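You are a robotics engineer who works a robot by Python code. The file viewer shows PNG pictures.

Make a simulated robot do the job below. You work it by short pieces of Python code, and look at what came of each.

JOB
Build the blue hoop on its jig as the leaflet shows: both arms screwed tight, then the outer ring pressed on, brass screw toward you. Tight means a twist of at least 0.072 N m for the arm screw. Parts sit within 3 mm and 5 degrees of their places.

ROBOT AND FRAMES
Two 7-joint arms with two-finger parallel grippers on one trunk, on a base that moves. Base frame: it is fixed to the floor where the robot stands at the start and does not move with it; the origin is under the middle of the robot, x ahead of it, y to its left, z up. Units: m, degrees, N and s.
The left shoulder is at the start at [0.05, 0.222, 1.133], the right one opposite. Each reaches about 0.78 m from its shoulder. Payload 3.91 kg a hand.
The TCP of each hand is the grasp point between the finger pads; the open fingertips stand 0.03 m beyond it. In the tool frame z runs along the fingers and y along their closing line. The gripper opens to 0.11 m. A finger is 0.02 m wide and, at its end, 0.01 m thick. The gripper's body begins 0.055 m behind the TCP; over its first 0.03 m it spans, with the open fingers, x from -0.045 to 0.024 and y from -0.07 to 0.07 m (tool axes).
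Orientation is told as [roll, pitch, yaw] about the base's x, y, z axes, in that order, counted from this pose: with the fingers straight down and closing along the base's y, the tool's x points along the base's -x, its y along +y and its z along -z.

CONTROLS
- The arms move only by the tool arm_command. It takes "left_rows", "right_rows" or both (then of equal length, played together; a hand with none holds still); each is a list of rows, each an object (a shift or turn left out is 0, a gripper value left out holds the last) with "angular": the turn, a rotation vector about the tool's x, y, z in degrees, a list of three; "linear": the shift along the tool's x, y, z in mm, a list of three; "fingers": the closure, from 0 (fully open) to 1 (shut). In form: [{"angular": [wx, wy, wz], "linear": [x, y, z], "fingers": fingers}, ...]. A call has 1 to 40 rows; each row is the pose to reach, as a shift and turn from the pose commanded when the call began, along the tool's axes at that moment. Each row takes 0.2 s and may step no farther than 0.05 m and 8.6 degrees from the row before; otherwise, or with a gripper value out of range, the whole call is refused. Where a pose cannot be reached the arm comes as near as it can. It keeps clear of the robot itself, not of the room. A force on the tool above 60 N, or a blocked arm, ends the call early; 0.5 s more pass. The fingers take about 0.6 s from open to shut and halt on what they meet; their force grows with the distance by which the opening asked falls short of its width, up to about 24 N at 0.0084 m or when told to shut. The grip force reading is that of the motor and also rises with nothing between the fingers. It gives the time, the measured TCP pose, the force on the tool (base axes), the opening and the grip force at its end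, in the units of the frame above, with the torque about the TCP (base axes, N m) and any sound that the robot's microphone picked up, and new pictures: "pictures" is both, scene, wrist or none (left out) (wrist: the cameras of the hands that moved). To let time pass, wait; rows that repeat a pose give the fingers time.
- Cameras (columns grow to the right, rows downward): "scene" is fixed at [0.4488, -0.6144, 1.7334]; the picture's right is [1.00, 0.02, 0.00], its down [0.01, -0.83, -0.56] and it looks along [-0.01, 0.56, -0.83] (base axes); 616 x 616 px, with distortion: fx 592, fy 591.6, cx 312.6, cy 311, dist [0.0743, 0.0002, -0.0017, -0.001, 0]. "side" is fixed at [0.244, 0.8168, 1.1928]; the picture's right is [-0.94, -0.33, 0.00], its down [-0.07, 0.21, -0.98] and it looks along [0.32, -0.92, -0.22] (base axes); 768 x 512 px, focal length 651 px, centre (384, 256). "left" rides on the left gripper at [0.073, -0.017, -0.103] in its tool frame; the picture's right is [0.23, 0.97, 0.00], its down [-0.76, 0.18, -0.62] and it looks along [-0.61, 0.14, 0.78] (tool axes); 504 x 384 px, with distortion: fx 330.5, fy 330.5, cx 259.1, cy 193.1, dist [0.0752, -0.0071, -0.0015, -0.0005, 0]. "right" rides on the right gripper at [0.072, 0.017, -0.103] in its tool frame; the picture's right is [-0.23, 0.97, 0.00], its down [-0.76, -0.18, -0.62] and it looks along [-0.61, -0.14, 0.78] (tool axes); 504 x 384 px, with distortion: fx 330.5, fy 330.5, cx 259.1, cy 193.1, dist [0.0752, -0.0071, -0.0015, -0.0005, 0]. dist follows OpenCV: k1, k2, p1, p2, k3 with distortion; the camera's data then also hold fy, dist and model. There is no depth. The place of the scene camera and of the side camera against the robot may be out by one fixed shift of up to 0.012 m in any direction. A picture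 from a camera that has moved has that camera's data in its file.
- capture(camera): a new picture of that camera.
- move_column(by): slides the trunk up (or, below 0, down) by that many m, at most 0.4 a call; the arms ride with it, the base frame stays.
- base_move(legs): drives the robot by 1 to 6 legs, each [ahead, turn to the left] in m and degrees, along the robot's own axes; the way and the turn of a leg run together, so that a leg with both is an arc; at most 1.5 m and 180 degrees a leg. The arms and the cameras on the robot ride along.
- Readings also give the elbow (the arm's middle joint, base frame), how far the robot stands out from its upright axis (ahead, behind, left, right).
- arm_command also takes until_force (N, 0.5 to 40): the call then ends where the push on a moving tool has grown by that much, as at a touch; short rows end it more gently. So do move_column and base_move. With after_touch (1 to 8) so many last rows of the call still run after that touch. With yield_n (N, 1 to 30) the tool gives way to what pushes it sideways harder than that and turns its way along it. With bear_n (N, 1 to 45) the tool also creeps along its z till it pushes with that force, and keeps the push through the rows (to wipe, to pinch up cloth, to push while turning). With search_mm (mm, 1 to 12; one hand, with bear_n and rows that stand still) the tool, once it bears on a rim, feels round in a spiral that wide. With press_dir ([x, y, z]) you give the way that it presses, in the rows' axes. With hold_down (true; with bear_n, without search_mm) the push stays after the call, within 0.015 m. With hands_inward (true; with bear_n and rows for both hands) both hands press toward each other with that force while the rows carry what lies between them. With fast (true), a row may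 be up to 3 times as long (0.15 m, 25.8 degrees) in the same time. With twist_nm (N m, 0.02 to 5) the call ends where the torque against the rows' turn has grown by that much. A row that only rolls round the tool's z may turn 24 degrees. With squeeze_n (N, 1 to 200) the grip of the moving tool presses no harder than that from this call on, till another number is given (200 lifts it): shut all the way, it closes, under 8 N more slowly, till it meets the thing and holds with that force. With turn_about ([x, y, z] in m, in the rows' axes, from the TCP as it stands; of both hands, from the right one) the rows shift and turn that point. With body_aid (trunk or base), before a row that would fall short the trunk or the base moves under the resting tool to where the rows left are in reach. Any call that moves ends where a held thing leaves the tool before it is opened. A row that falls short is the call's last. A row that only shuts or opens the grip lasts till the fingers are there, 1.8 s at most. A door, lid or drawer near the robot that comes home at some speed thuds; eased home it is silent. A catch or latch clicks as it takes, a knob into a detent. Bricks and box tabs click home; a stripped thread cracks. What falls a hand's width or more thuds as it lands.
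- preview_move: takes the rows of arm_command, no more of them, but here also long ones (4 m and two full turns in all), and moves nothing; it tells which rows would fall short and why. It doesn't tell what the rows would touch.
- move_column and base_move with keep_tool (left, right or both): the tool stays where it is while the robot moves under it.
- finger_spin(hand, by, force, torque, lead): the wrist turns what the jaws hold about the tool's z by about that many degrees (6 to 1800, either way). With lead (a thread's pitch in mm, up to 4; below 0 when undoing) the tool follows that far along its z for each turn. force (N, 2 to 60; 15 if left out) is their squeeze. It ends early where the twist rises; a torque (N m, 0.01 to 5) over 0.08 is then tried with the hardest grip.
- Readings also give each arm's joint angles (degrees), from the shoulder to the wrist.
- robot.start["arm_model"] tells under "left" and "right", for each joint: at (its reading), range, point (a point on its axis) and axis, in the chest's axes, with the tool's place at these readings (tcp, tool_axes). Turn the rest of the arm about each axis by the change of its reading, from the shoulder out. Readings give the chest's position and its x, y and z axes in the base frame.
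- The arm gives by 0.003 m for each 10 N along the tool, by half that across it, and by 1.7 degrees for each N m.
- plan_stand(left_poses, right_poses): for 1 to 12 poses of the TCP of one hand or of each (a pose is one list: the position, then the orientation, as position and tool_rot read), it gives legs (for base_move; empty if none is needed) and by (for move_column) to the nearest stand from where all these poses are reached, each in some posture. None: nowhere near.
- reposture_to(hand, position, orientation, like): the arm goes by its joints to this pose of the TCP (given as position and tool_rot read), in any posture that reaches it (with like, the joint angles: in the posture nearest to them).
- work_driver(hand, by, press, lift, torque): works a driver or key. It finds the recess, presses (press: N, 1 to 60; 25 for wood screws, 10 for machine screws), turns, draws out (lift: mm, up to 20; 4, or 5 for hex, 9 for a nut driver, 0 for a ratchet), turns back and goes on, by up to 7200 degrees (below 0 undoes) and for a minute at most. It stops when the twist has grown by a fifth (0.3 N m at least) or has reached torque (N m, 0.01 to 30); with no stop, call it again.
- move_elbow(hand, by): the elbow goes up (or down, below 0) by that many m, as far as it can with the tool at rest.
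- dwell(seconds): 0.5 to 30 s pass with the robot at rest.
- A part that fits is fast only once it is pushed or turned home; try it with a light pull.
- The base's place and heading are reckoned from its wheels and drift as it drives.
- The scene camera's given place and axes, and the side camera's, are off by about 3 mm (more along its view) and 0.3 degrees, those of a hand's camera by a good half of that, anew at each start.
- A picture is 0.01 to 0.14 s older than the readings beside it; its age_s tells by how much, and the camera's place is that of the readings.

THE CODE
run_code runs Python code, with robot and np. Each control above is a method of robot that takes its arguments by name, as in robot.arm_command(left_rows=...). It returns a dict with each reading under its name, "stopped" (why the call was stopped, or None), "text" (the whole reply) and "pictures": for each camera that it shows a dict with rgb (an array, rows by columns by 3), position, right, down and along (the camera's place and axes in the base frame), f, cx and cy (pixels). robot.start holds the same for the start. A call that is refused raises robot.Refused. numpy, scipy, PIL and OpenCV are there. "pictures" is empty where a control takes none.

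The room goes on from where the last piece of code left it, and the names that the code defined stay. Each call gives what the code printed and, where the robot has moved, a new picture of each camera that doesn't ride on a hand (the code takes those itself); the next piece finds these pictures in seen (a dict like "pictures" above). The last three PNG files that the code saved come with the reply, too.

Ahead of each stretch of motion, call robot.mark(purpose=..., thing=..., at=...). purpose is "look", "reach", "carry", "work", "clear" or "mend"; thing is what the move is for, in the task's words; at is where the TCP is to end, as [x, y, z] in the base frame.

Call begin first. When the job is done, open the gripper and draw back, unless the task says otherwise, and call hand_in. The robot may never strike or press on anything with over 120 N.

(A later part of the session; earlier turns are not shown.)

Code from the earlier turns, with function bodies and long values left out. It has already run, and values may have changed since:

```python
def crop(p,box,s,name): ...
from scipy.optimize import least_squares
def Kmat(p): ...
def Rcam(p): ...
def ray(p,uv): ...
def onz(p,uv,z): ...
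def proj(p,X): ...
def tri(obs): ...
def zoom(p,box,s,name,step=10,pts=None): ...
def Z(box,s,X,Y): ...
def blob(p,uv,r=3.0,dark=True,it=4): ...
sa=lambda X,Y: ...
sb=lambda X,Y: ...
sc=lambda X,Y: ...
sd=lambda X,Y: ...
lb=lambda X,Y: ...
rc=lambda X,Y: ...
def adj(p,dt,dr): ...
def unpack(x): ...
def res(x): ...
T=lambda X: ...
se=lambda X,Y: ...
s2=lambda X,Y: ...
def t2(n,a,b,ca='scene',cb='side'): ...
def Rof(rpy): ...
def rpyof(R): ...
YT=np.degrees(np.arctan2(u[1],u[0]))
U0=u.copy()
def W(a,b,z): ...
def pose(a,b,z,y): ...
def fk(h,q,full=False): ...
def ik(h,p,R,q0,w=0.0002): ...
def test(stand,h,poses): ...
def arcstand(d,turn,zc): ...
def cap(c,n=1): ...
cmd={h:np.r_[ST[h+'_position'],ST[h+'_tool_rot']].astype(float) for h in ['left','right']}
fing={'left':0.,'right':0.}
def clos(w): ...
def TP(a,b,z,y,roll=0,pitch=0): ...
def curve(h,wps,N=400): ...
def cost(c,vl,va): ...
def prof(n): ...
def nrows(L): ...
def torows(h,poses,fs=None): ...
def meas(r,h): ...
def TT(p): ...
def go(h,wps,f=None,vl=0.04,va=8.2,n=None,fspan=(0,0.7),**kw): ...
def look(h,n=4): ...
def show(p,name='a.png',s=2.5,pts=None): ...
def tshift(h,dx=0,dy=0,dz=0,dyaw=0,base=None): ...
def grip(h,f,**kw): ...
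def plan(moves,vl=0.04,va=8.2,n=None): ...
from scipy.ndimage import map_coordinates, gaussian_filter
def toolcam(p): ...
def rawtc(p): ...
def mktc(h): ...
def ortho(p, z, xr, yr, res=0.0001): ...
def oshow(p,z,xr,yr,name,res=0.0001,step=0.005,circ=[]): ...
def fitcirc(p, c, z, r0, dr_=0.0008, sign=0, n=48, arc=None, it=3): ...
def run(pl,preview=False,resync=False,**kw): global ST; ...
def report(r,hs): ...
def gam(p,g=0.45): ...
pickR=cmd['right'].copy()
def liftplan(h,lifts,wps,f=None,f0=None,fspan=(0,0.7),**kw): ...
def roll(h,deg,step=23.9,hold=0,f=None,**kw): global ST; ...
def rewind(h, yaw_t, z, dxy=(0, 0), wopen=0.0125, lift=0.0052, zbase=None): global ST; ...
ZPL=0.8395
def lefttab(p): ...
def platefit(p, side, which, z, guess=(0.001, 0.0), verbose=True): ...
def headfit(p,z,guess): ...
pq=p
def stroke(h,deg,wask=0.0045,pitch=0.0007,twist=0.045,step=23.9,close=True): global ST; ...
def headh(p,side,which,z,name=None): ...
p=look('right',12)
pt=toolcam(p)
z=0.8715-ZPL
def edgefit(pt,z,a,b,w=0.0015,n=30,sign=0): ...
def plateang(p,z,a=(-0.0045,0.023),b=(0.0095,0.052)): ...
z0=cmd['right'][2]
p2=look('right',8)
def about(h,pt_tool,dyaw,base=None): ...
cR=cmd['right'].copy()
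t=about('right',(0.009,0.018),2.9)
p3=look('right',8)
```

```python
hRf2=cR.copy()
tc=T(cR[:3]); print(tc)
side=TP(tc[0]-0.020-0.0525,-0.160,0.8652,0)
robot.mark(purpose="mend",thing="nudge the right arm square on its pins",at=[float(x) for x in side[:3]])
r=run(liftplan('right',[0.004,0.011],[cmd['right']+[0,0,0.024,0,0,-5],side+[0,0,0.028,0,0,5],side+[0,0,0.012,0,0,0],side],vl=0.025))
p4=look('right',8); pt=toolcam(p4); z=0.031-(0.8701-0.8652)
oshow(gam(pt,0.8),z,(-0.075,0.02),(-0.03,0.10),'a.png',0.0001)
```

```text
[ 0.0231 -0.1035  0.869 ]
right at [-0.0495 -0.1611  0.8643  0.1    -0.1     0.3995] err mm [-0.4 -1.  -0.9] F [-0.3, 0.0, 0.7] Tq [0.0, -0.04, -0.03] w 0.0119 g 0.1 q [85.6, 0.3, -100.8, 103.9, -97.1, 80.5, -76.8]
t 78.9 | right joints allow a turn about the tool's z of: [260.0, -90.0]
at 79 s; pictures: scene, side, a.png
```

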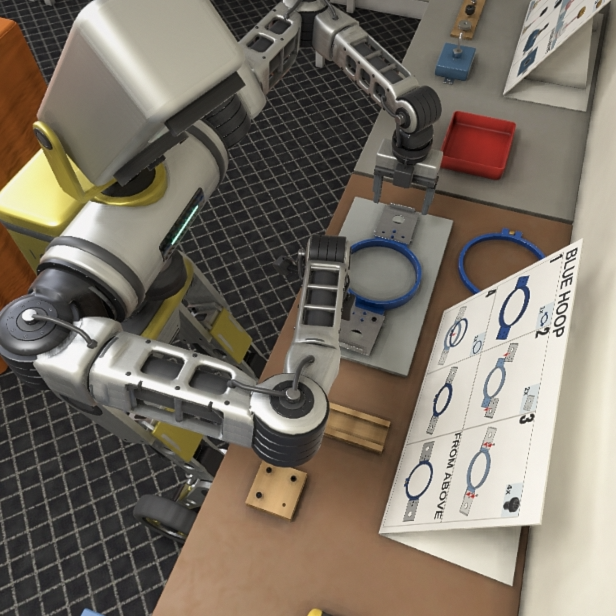

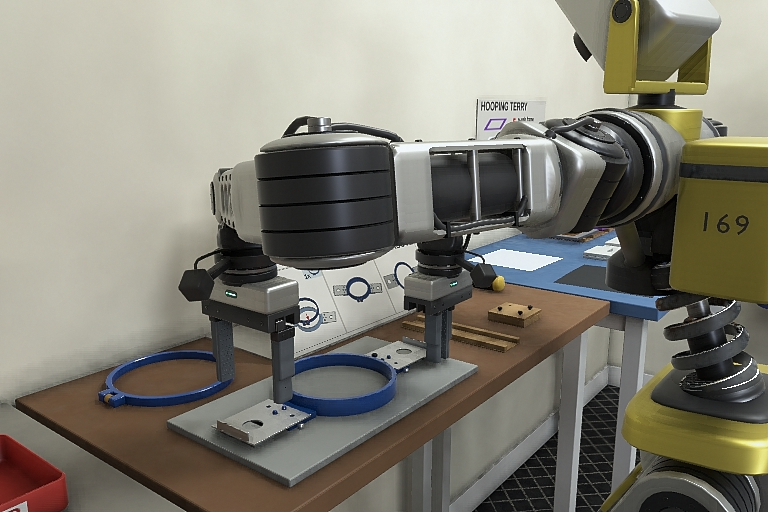

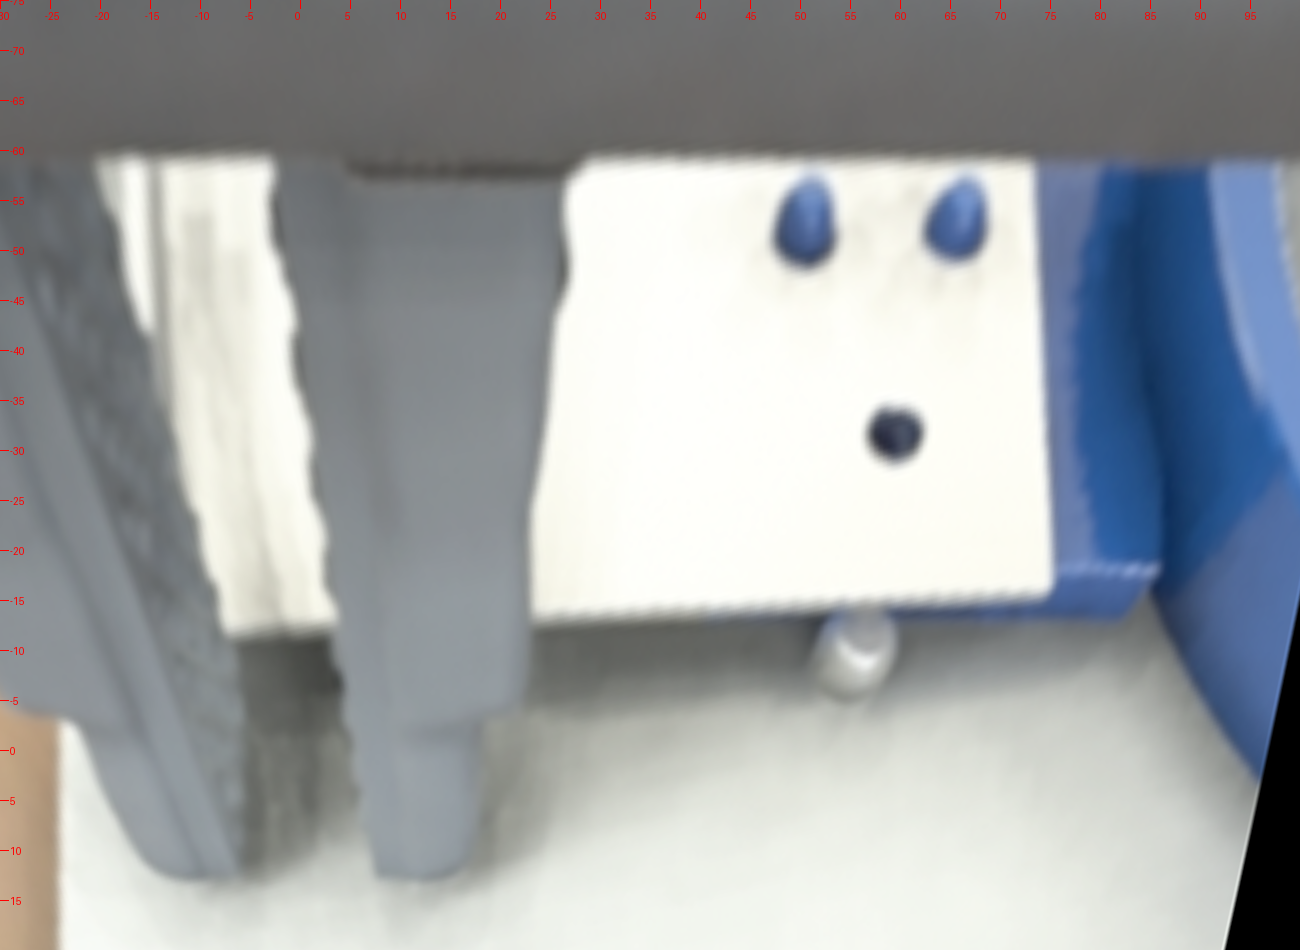

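```python
def skew(p,z,x0):
    pt=toolcam(p); A,B,e=edgefit(pt,z,(x0+0.0009,0.027),(x0-0.0001,0.046),w=0.002,sign=1)
    A2,B2,e2=edgefit(pt,z,(-0.052+x0+0.0145,0.0735),(-0.018+x0+0.0145,0.0745),w=0.002)
    return np.degrees(np.arctan2(B[0]-A[0],B[1]-A[1])),np.degrees(np.arctan2(B2[1]-A2[1],B2[0]-A2[0])),A*1000,B*1000,e,e2
print(skew(p4,z,-0.0142))
r=go('right',[tshift('right',-0.0066,0,0)],vl=0.002,until_force=8)
p5=look('right',8); print(skew(p5,z,-0.0085))
oshow(gam(toolcam(p5),0.8),z,(-0.075,0.02),(-0.03,0.10),'a.png',0.0001)
```

```text
(np.float64(-2.458016604016977), np.float64(2.7554186886848577), array([-13.3392,  26.9979]), array([-14.1553,  46.0077]), np.float64(0.15109976358170737), np.float64(0.011217299190974393))
right at [-0.0447 -0.1613  0.8647  0.2     0.1     0.3995] err mm [-2.2 -0.6 -0.5] F [-1.8, -0.2, 0.4] Tq [-0.03, 0.07, -0.05] w 0.0124 g 0.0 q [85.6, 0.4, -100.7, 102.7, -96.6, 80.5, -78.2]
t 80.4 | right joints allow a turn about the tool's z of: [260.0, -90.0]
(np.float64(0.7444761062935634), np.float64(0.8002595533137994), array([-9.7124, 26.9041]), array([-9.4649, 45.9497]), np.float64(0.14927858818971002), np.float64(0.008636220131585444))
at 80 s; pictures: scene, side, a.png
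```

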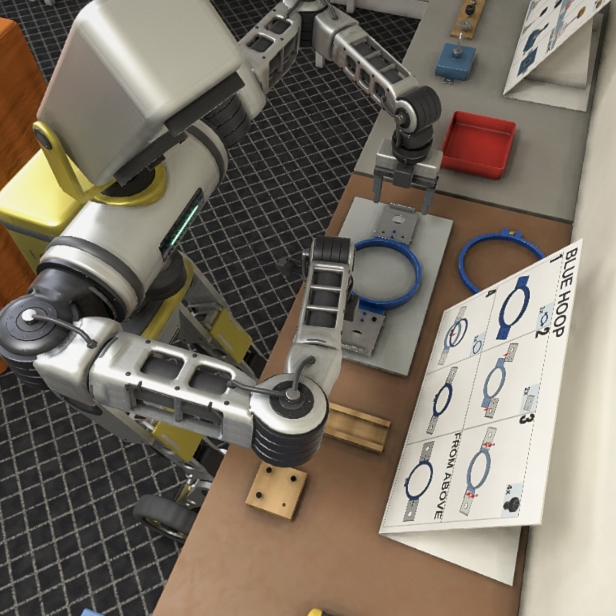

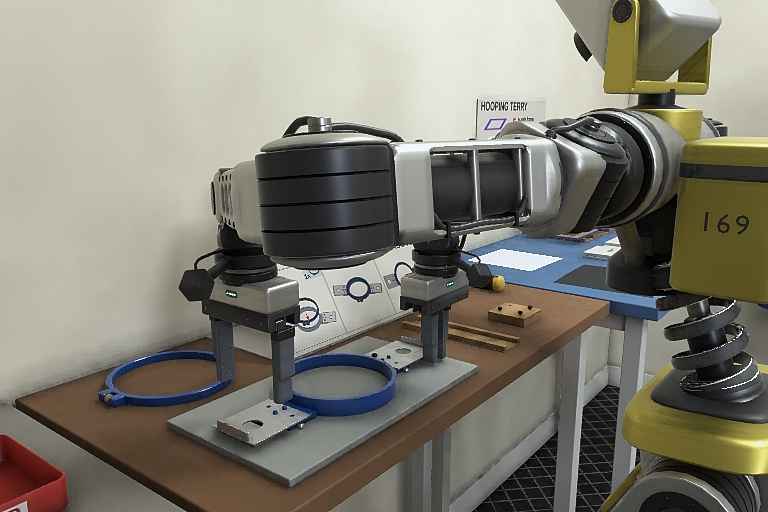

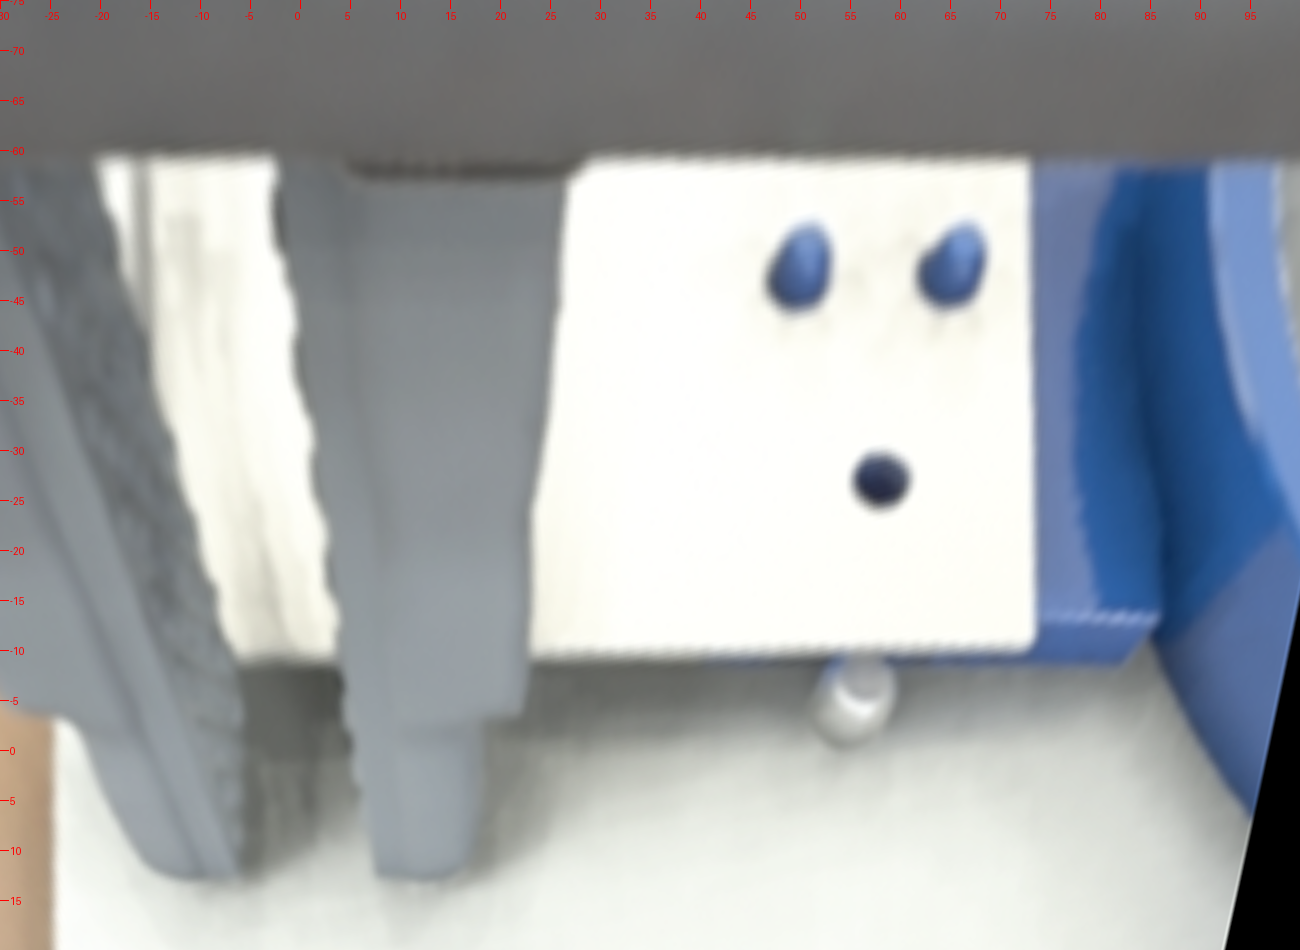

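```python
r=go('right',[tshift('right',-0.0009,0,0)],vl=0.002,n=2)
p6=look('right',8); print(skew(p6,z,-0.0085))
oshow(gam(toolcam(p6),0.8),z,(-0.06,0.0),(0.02,0.10),'b.png',0.00008)
s3=tshift('right',0.0285,-0.0288,0,base=pickR); s3[5]=YT
robot.mark(purpose="reach",thing="second arm screw in the block",at=[float(x) for x in s3[:3]])
c=cmd['right'].copy(); b=tshift('right',0.006,0,0)
r=go('right',[b+[0,0,0.008,0,0,0],b+[0,-0.0,0.05,0,0,0],s3+[0,0.01,0.05,0,0,0],s3+[0,0,0.009,0,0,0]],f=clos(0.016))
pS2=look('right',8); pt=toolcam(pS2)
oshow(gam(pt,0.7),0.037,(-0.02,0.04),(-0.03,0.055),'a.png',0.00006,circ=[(0.0014,0.00025,0.004)])
```

```text
right at [-0.044  -0.1605  0.8636  0.1     0.1     0.3995] err mm [-2.1  0.2 -1.6] F [-2.0, 0.2, -0.5] Tq [0.01, 0.07, -0.06] w 0.0124 g 0.6 q [85.7, 0.4, -100.6, 102.6, -96.5, 80.6, -78.4]
t 81.0 | right joints allow a turn about the tool's z of: [260.0, -90.0]
(np.float64(1.1094834974658379), np.float64(0.10970756165447164), array([-8.946 , 26.9284]), array([-8.5767, 45.9999]), np.float64(0.08467500927988608), np.float64(0.0042920319040807))
right at [-0.0505 -0.4661  0.8766  0.1     0.1     0.3995] err mm [ 0.9 -1.5 -1.1] F [-0.4, 0.0, -0.2] Tq [0.01, 0.0, -0.02] w 0.0161 g 0.1 q [85.3, 66.9, -101.2, 135.6, -102.5, 80.6, -111.6]
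t 83.6 | right joints allow a turn about the tool's z of: [280.0, -60.0]
at 84 s; pictures: scene, side, b.png, a.png
```

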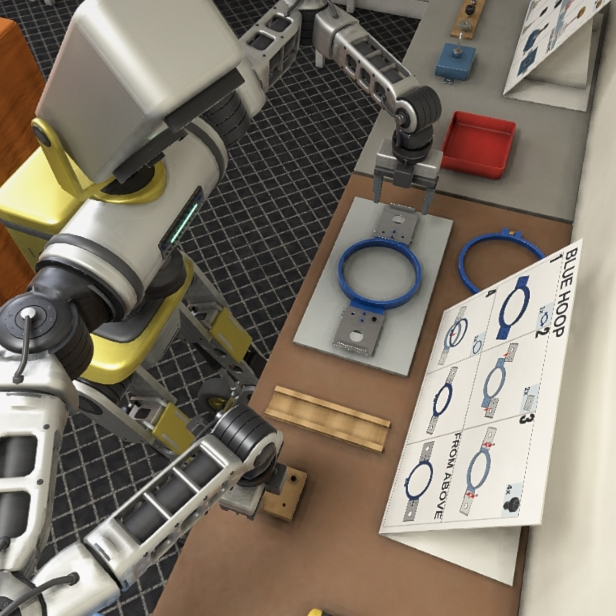

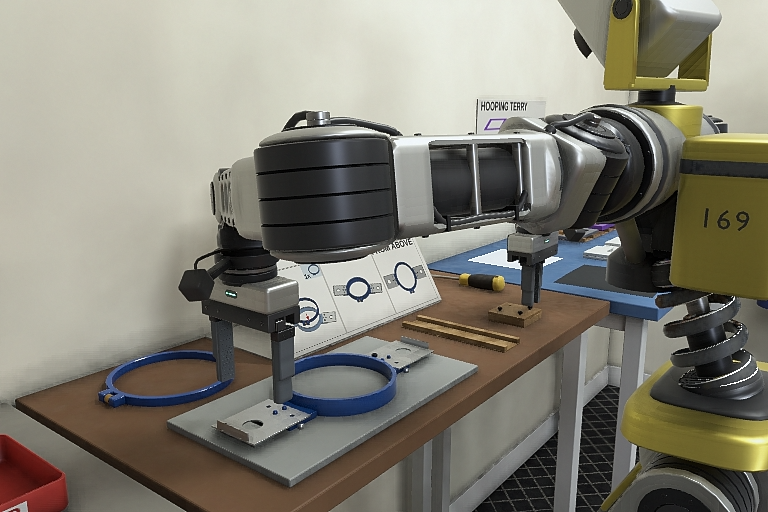

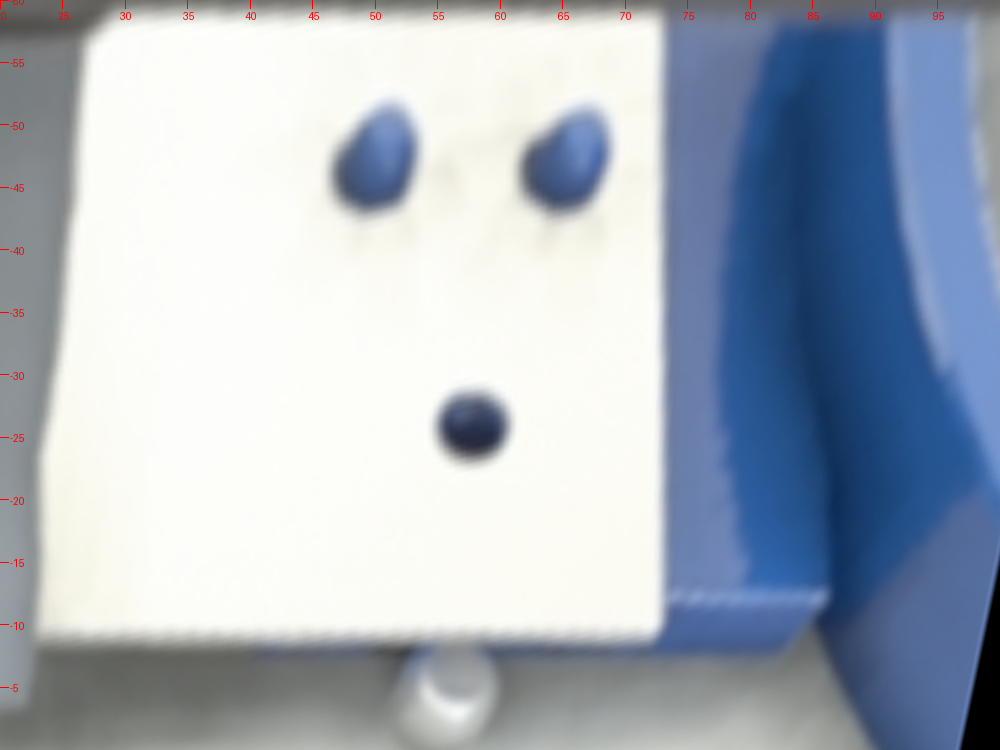

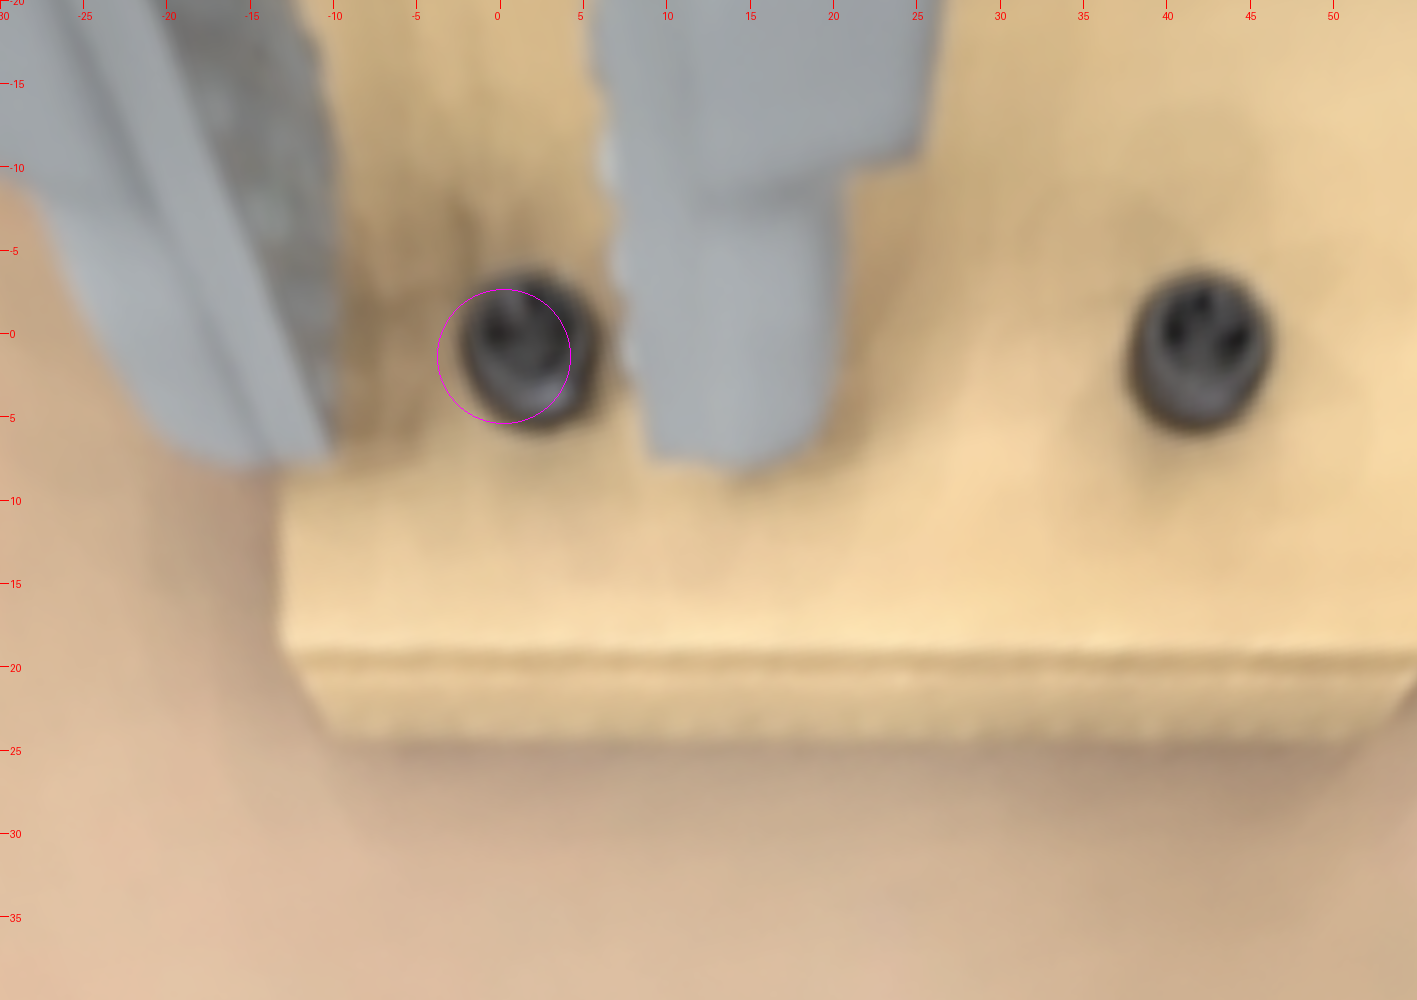

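```python
F=np.array([fitcirc(pt,c_,0.037,0.0045,0.0012,sign=1) for c_ in [(0.0011,0.0019),(0.0012,0.042)]])*1000; print(F,np.linalg.norm(F[0,:2]-F[1,:2]))
t=tshift('right',-0.0001,0.0017,0.0082)
r=go('right',[t+[0,0,0.004,0,0,0],t],vl=0.005)
p=look('right',8); pt=toolcam(p)
F=np.array([fitcirc(pt,c_,0.028,0.0045,0.0012,sign=1) for c_ in [(0.0014,0.0002),(0.0014,0.040)]])*1000; print(F,np.linalg.norm(F[0,:2]-F[1,:2]))
oshow(gam(pt,0.7),0.028,(-0.02,0.03),(-0.03,0.055),'a.png',0.00006,circ=[(0.0014,0.00025,0.0042)])
```

```text
[[ 1.1853  2.0131  4.7079  0.2099]
 [ 1.2056 41.8813  4.765   0.186 ]] 39.86820664496992
right at [-0.0509 -0.4635  0.8707 -0.1     0.2     0.2995] err mm [ 0.7 -0.5  1.2] F [-0.7, 0.0, 0.2] Tq [0.02, -0.05, -0.01] w 0.0161 g 0.1 q [84.1, 66.2, -101.9, 135.1, -103.9, 79.8, -111.0]
t 84.3 | right joints allow a turn about the tool's z of: [280.0, -60.0]
[[ 1.3022  0.7344  4.5914  0.2126]
 [ 1.1035 40.4682  4.7927  0.181 ]] 39.734207885193804
at 84 s; pictures: scene, side, a.png
```

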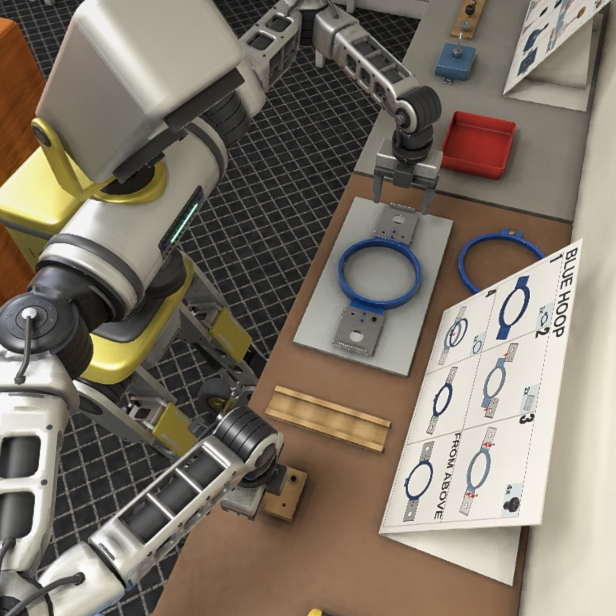

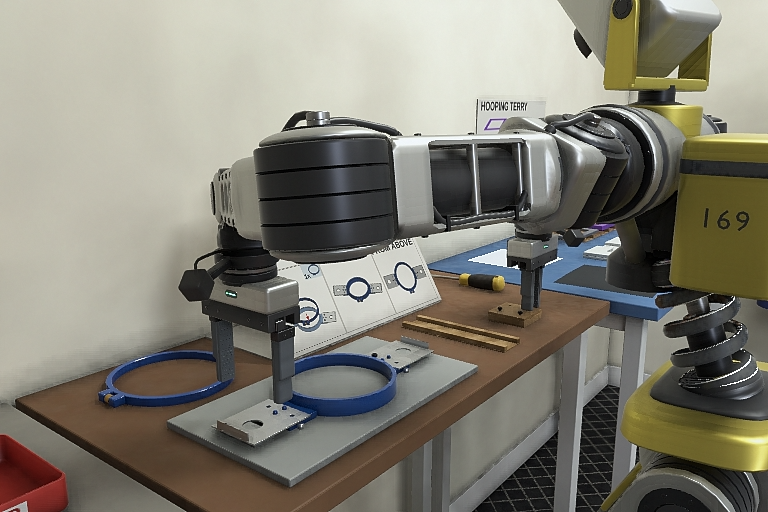

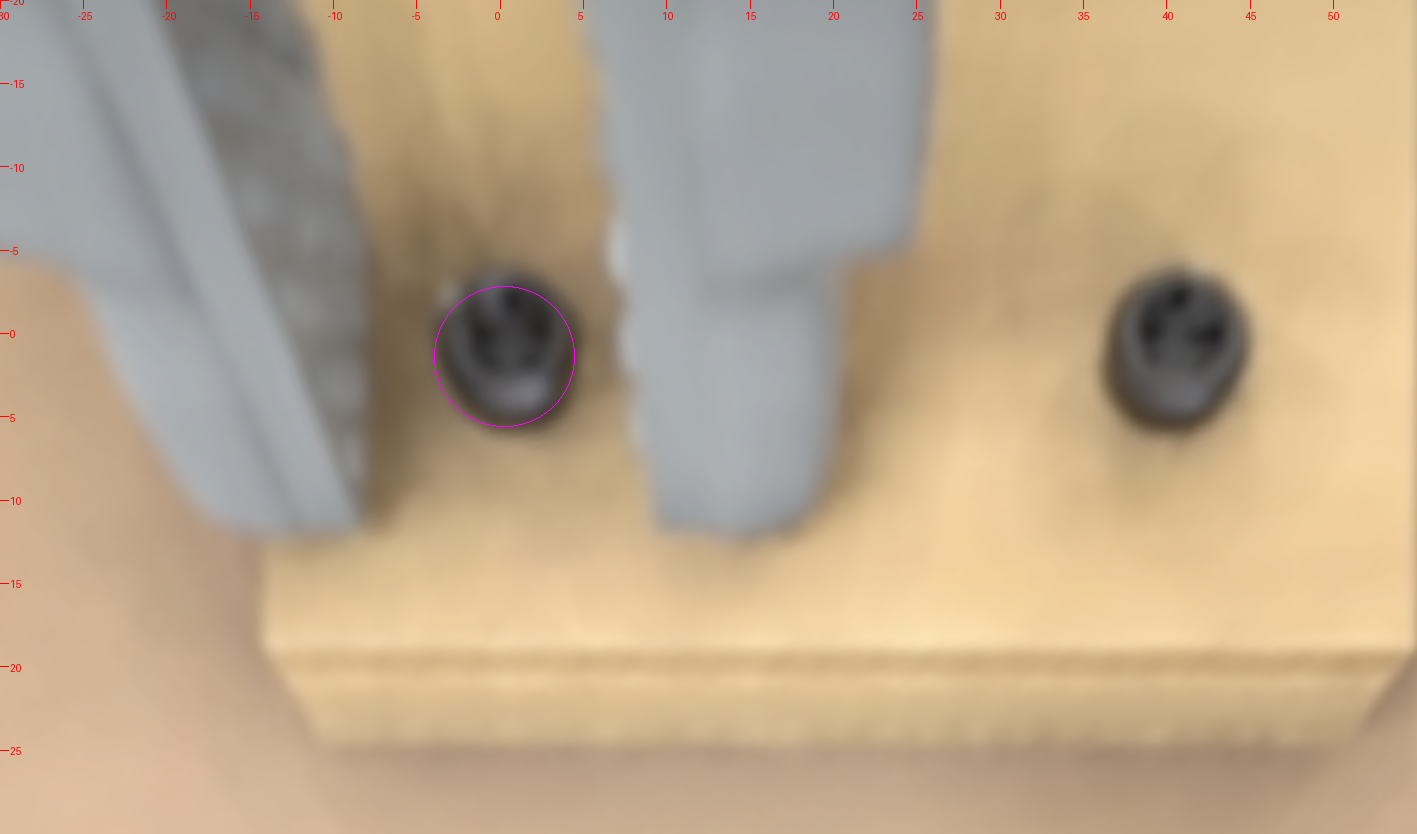

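```python
t=tshift('right',-0.0004,0.0004,0.0008)
r=run({'right':(np.array([t,t,t]),[fing['right'],fing['right'],1.0])})
pG2=look('right',8)
oshow(gam(toolcam(pG2),0.6),0.0284,(-0.016,0.02),(-0.025,0.025),'b.png',0.00005,circ=[(0.0014,0.00025,0.004)])
if 0.007<r['right_width']<0.009:
    hn=hRf2.copy(); hn[:3]-=0.040*U0
    hov=np.r_[hn[:2],0.883,0,0,YT+62]; c=cmd['right']
    robot.mark(purpose="carry",thing="second arm screw to the right arm's near hole",at=[float(hn[0]),float(hn[1]),0.873])
    r=run(liftplan('right',[0.003,0.010],[c+[0,0,0.05,0,0,3],hov+[0,0,0.04,0,0,-8],hov]))
    pH2=look('right',12)
    oshow(gam(toolcam(pH2),0.7),0.883-0.0006-ZPL,(-0.03,0.045),(-0.055,0.03),'a.png',0.00006,circ=[(0.0014,0.00025,0.003)])
```

```text
right at [-0.0499 -0.4623  0.8679 -0.1     0.1     0.2995] err mm [ 1.6  0.1 -0.8] F [-0.6, 0.6, 0.7] Tq [-0.01, 0.0, 0.02] w 0.0079 g 24.1 q [83.9, 65.9, -101.9, 134.9, -104.1, 79.7, -110.9]
t 85.1 | right joints allow a turn about the tool's z of: [280.0, -60.0]
right at [-0.0172 -0.1027  0.8832 -0.2    -0.1    62.1995] err mm [0.  0.8 0.2] F [0.1, 0.2, 0.1] Tq [0.01, -0.02, 0.03] w 0.0079 g 24.0 q [85.0, -9.9, -96.8, 86.2, -94.8, 83.7, -146.6]
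t 88.5 | right joints allow a turn about the tool's z of: [320.0, -20.0]
at 88 s; pictures: scene, side, b.png, a.png
```

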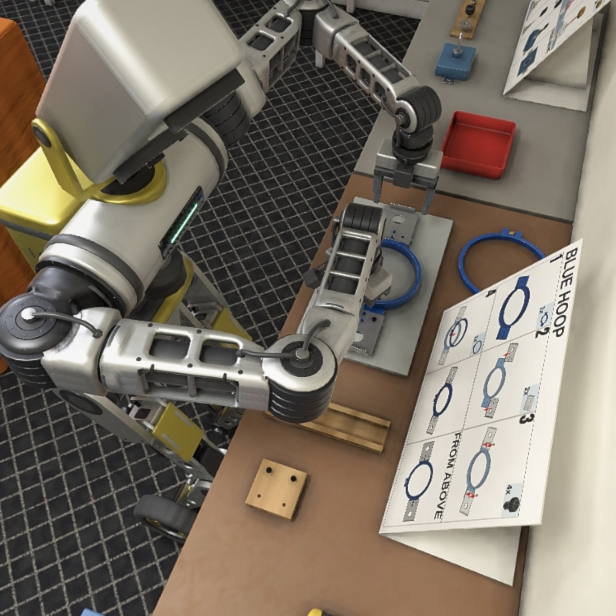

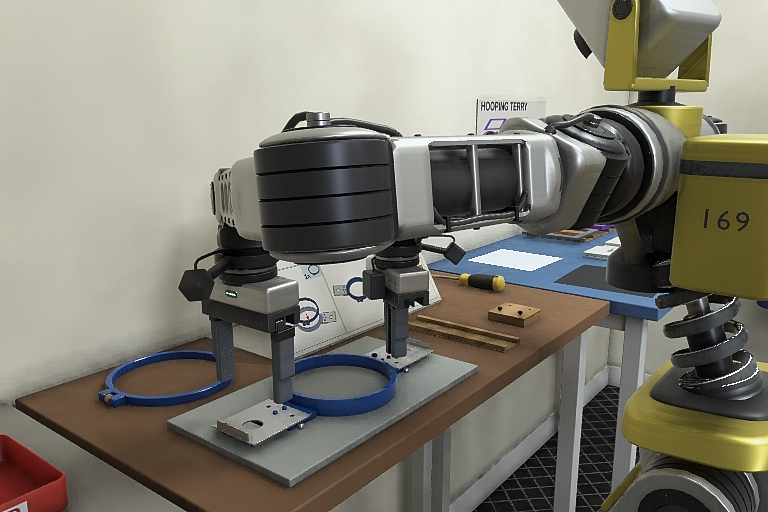

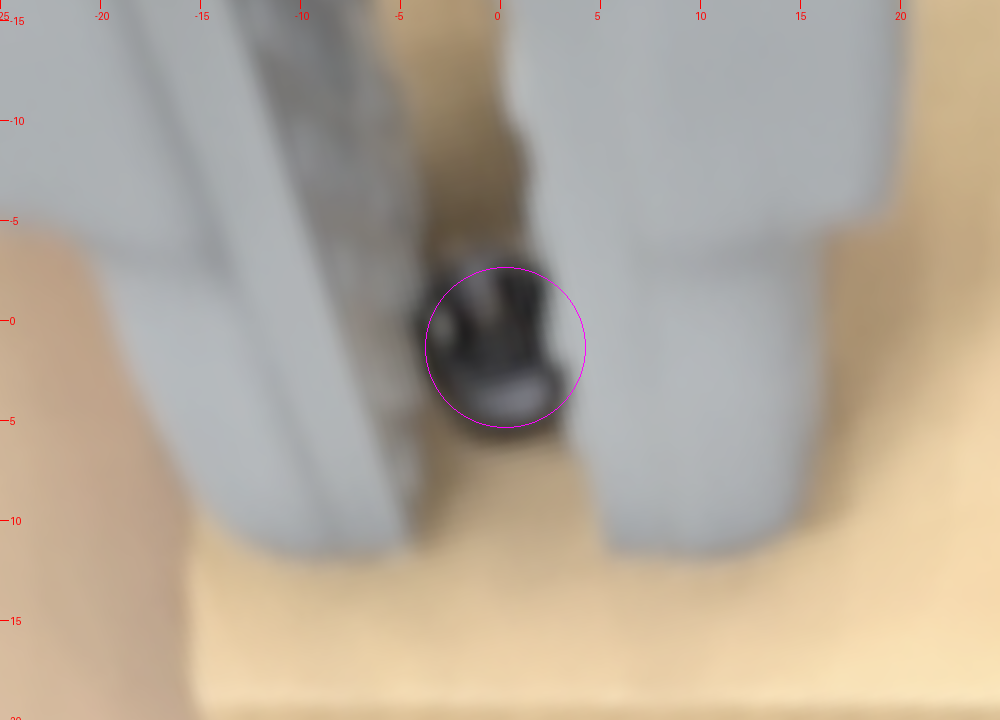

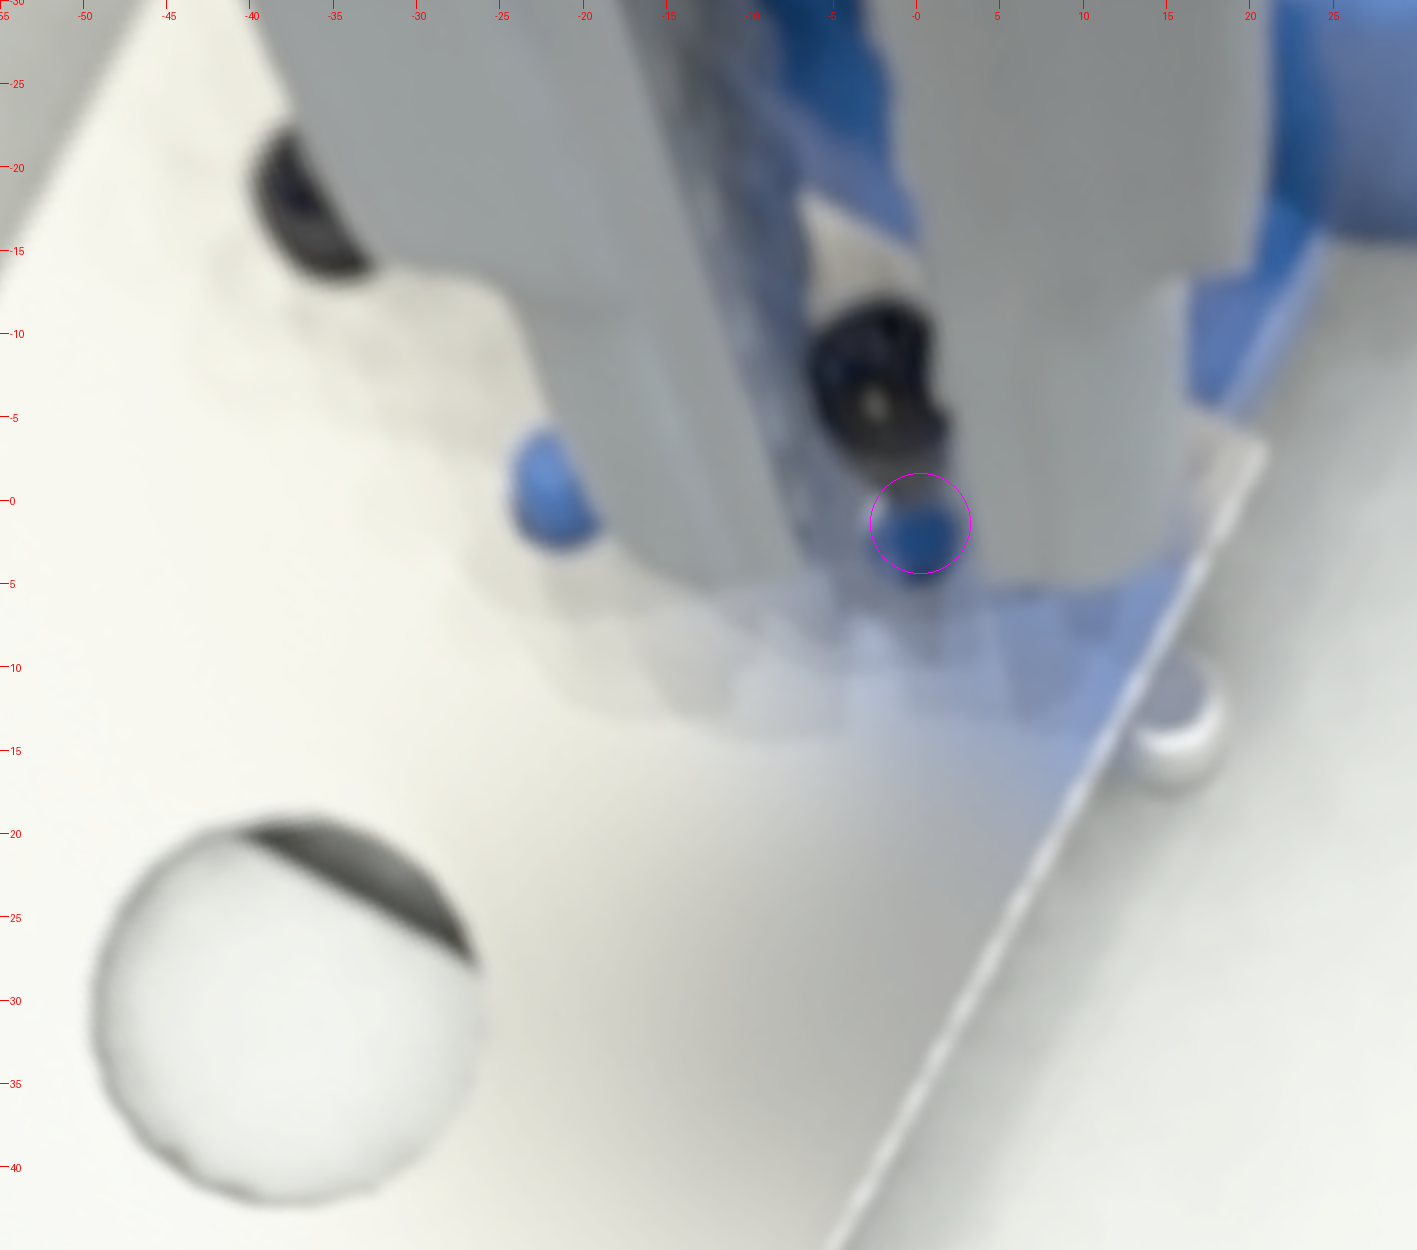

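```python
t=tshift('right',0.0003,0,0.0125)
r=go('right',[t+[0,0,0.009,0,0,0],t],vl=0.003,until_force=2.5)
p=look('right',8)
oshow(gam(toolcam(p),0.7),cmd['right'][2]-ZPL,(-0.03,0.045),(-0.055,0.03),'a.png',0.00007,circ=[(0.0014,0.00025,0.003)])
print(cmd['right'])
```

```text
right at [-0.0181 -0.1034  0.8713 -0.1    -0.1    62.1995] err mm [-0.8  0.6  0. ] F [0.1, 0.1, -0.1] Tq [0.05, -0.02, 0.0] w 0.0079 g 23.7 q [83.9, -9.9, -97.9, 85.7, -95.6, 82.7, -146.9]
t 90.4 | right joints allow a turn about the tool's z of: [330.0, -20.0] / stopped in row 6 (right hand): the force on the tool changed by as much as was asked; the commanded pose now lies on the row's line, as far along as the tool got
[ 0.5086 -0.0118  0.8713  0.      0.     43.1005]
at 90 s; pictures: scene, side, a.png
```

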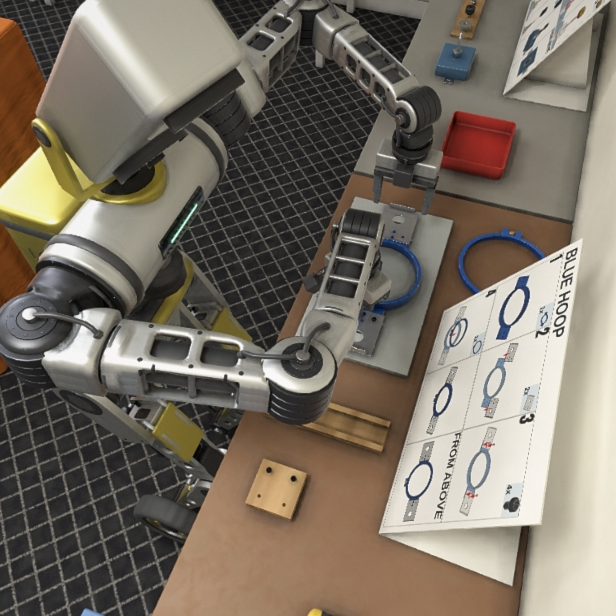

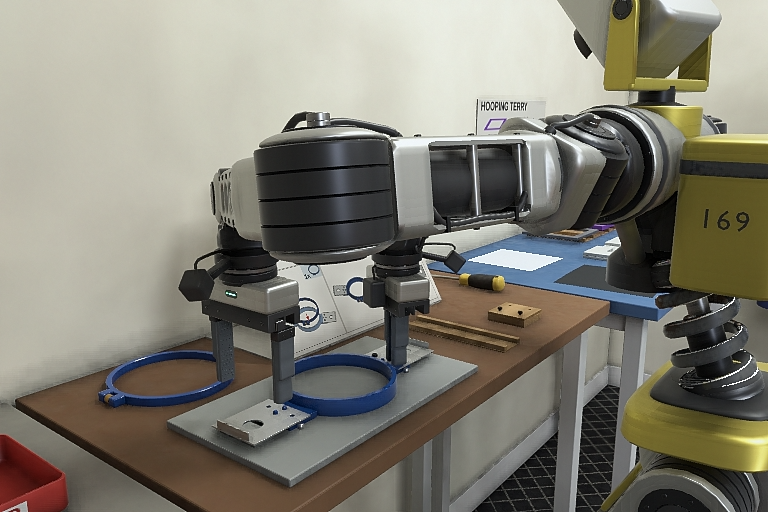

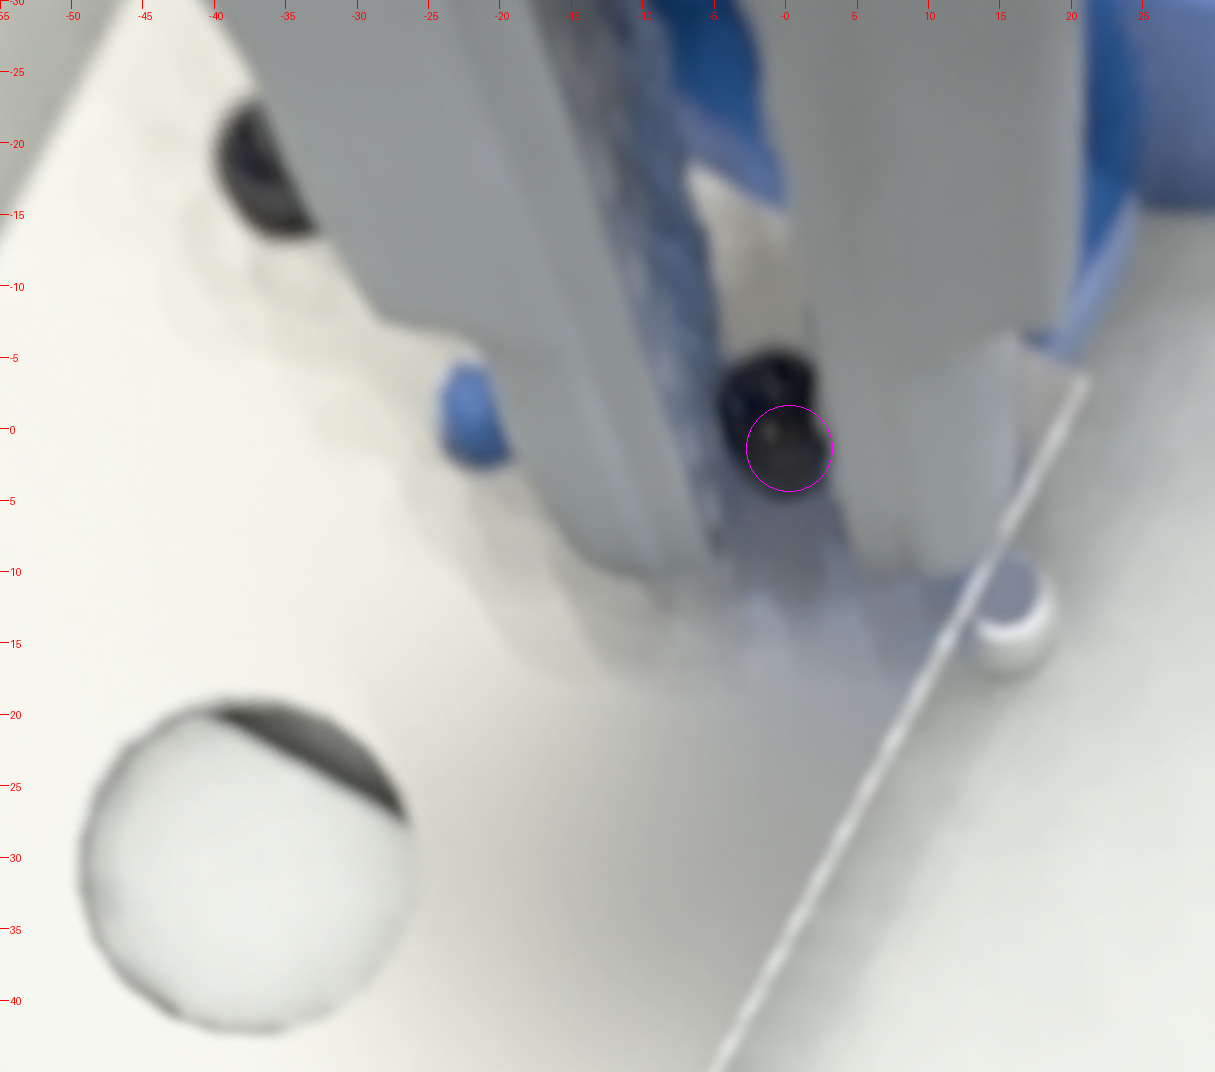

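```python
robot.mark(purpose="work",thing="turn the second arm screw in",at=[float(cmd['right'][0]),float(cmd['right'][1]),0.870])
r=roll('right',304,bear_n=2.5,twist_nm=0.05)
bias=[r['right_position'][2]-cmd['right'][2]-0.0003*r['right_force'][2]]
if not r['stopped']:
    r=rewind('right',62,0.8722,zbase=0.8700); bias.append(r['right_position'][2]-cmd['right'][2])
    p=look('right',8); z=cmd['right'][2]+np.mean(bias)-0.8396
    big=fitcirc(toolcam(p),(0.030,-0.0378),z,0.012,0.0012); print(big*1000,headfit(p,z,(-0.001,0))*1000,np.array(bias)*1000)
    oshow(gam(toolcam(p),0.7),z,(-0.03,0.045),(-0.055,0.03),'a.png',0.00007,circ=[(0.0014,0.00025,0.003)])
```

```text
right at [  -0.0185   -0.1025    0.8703    0.1      -0.3    -241.8005] err mm [-0.9  1.6  0.9] F [0.7, 2.5, 3.1] Tq [0.05, -0.01, -0.01] w 0.0079 g 24.0 q [71.3, -9.3, -86.3, 85.8, -108.8, 94.9, 154.4]
t 93.9 | right joints allow a turn about the tool's z of: [20.0, -330.0]
right at [-0.0183 -0.1044  0.8727  0.      0.1    62.2995] err mm [-1.3 -0.2  0.5] F [0.1, 0.9, 0.5] Tq [0.01, 0.01, 0.03] w 0.0122 g 0.1 q [85.6, -10.0, -99.2, 85.9, -93.7, 81.4, -146.8]
t 98.1 | right joints allow a turn about the tool's z of: [320.0, -20.0]
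[ 29.8939 -36.4292  11.7028   0.0631] [-5.9  4.2] [-0.   0.5]
at 98 s; pictures: scene, side, a.png
```

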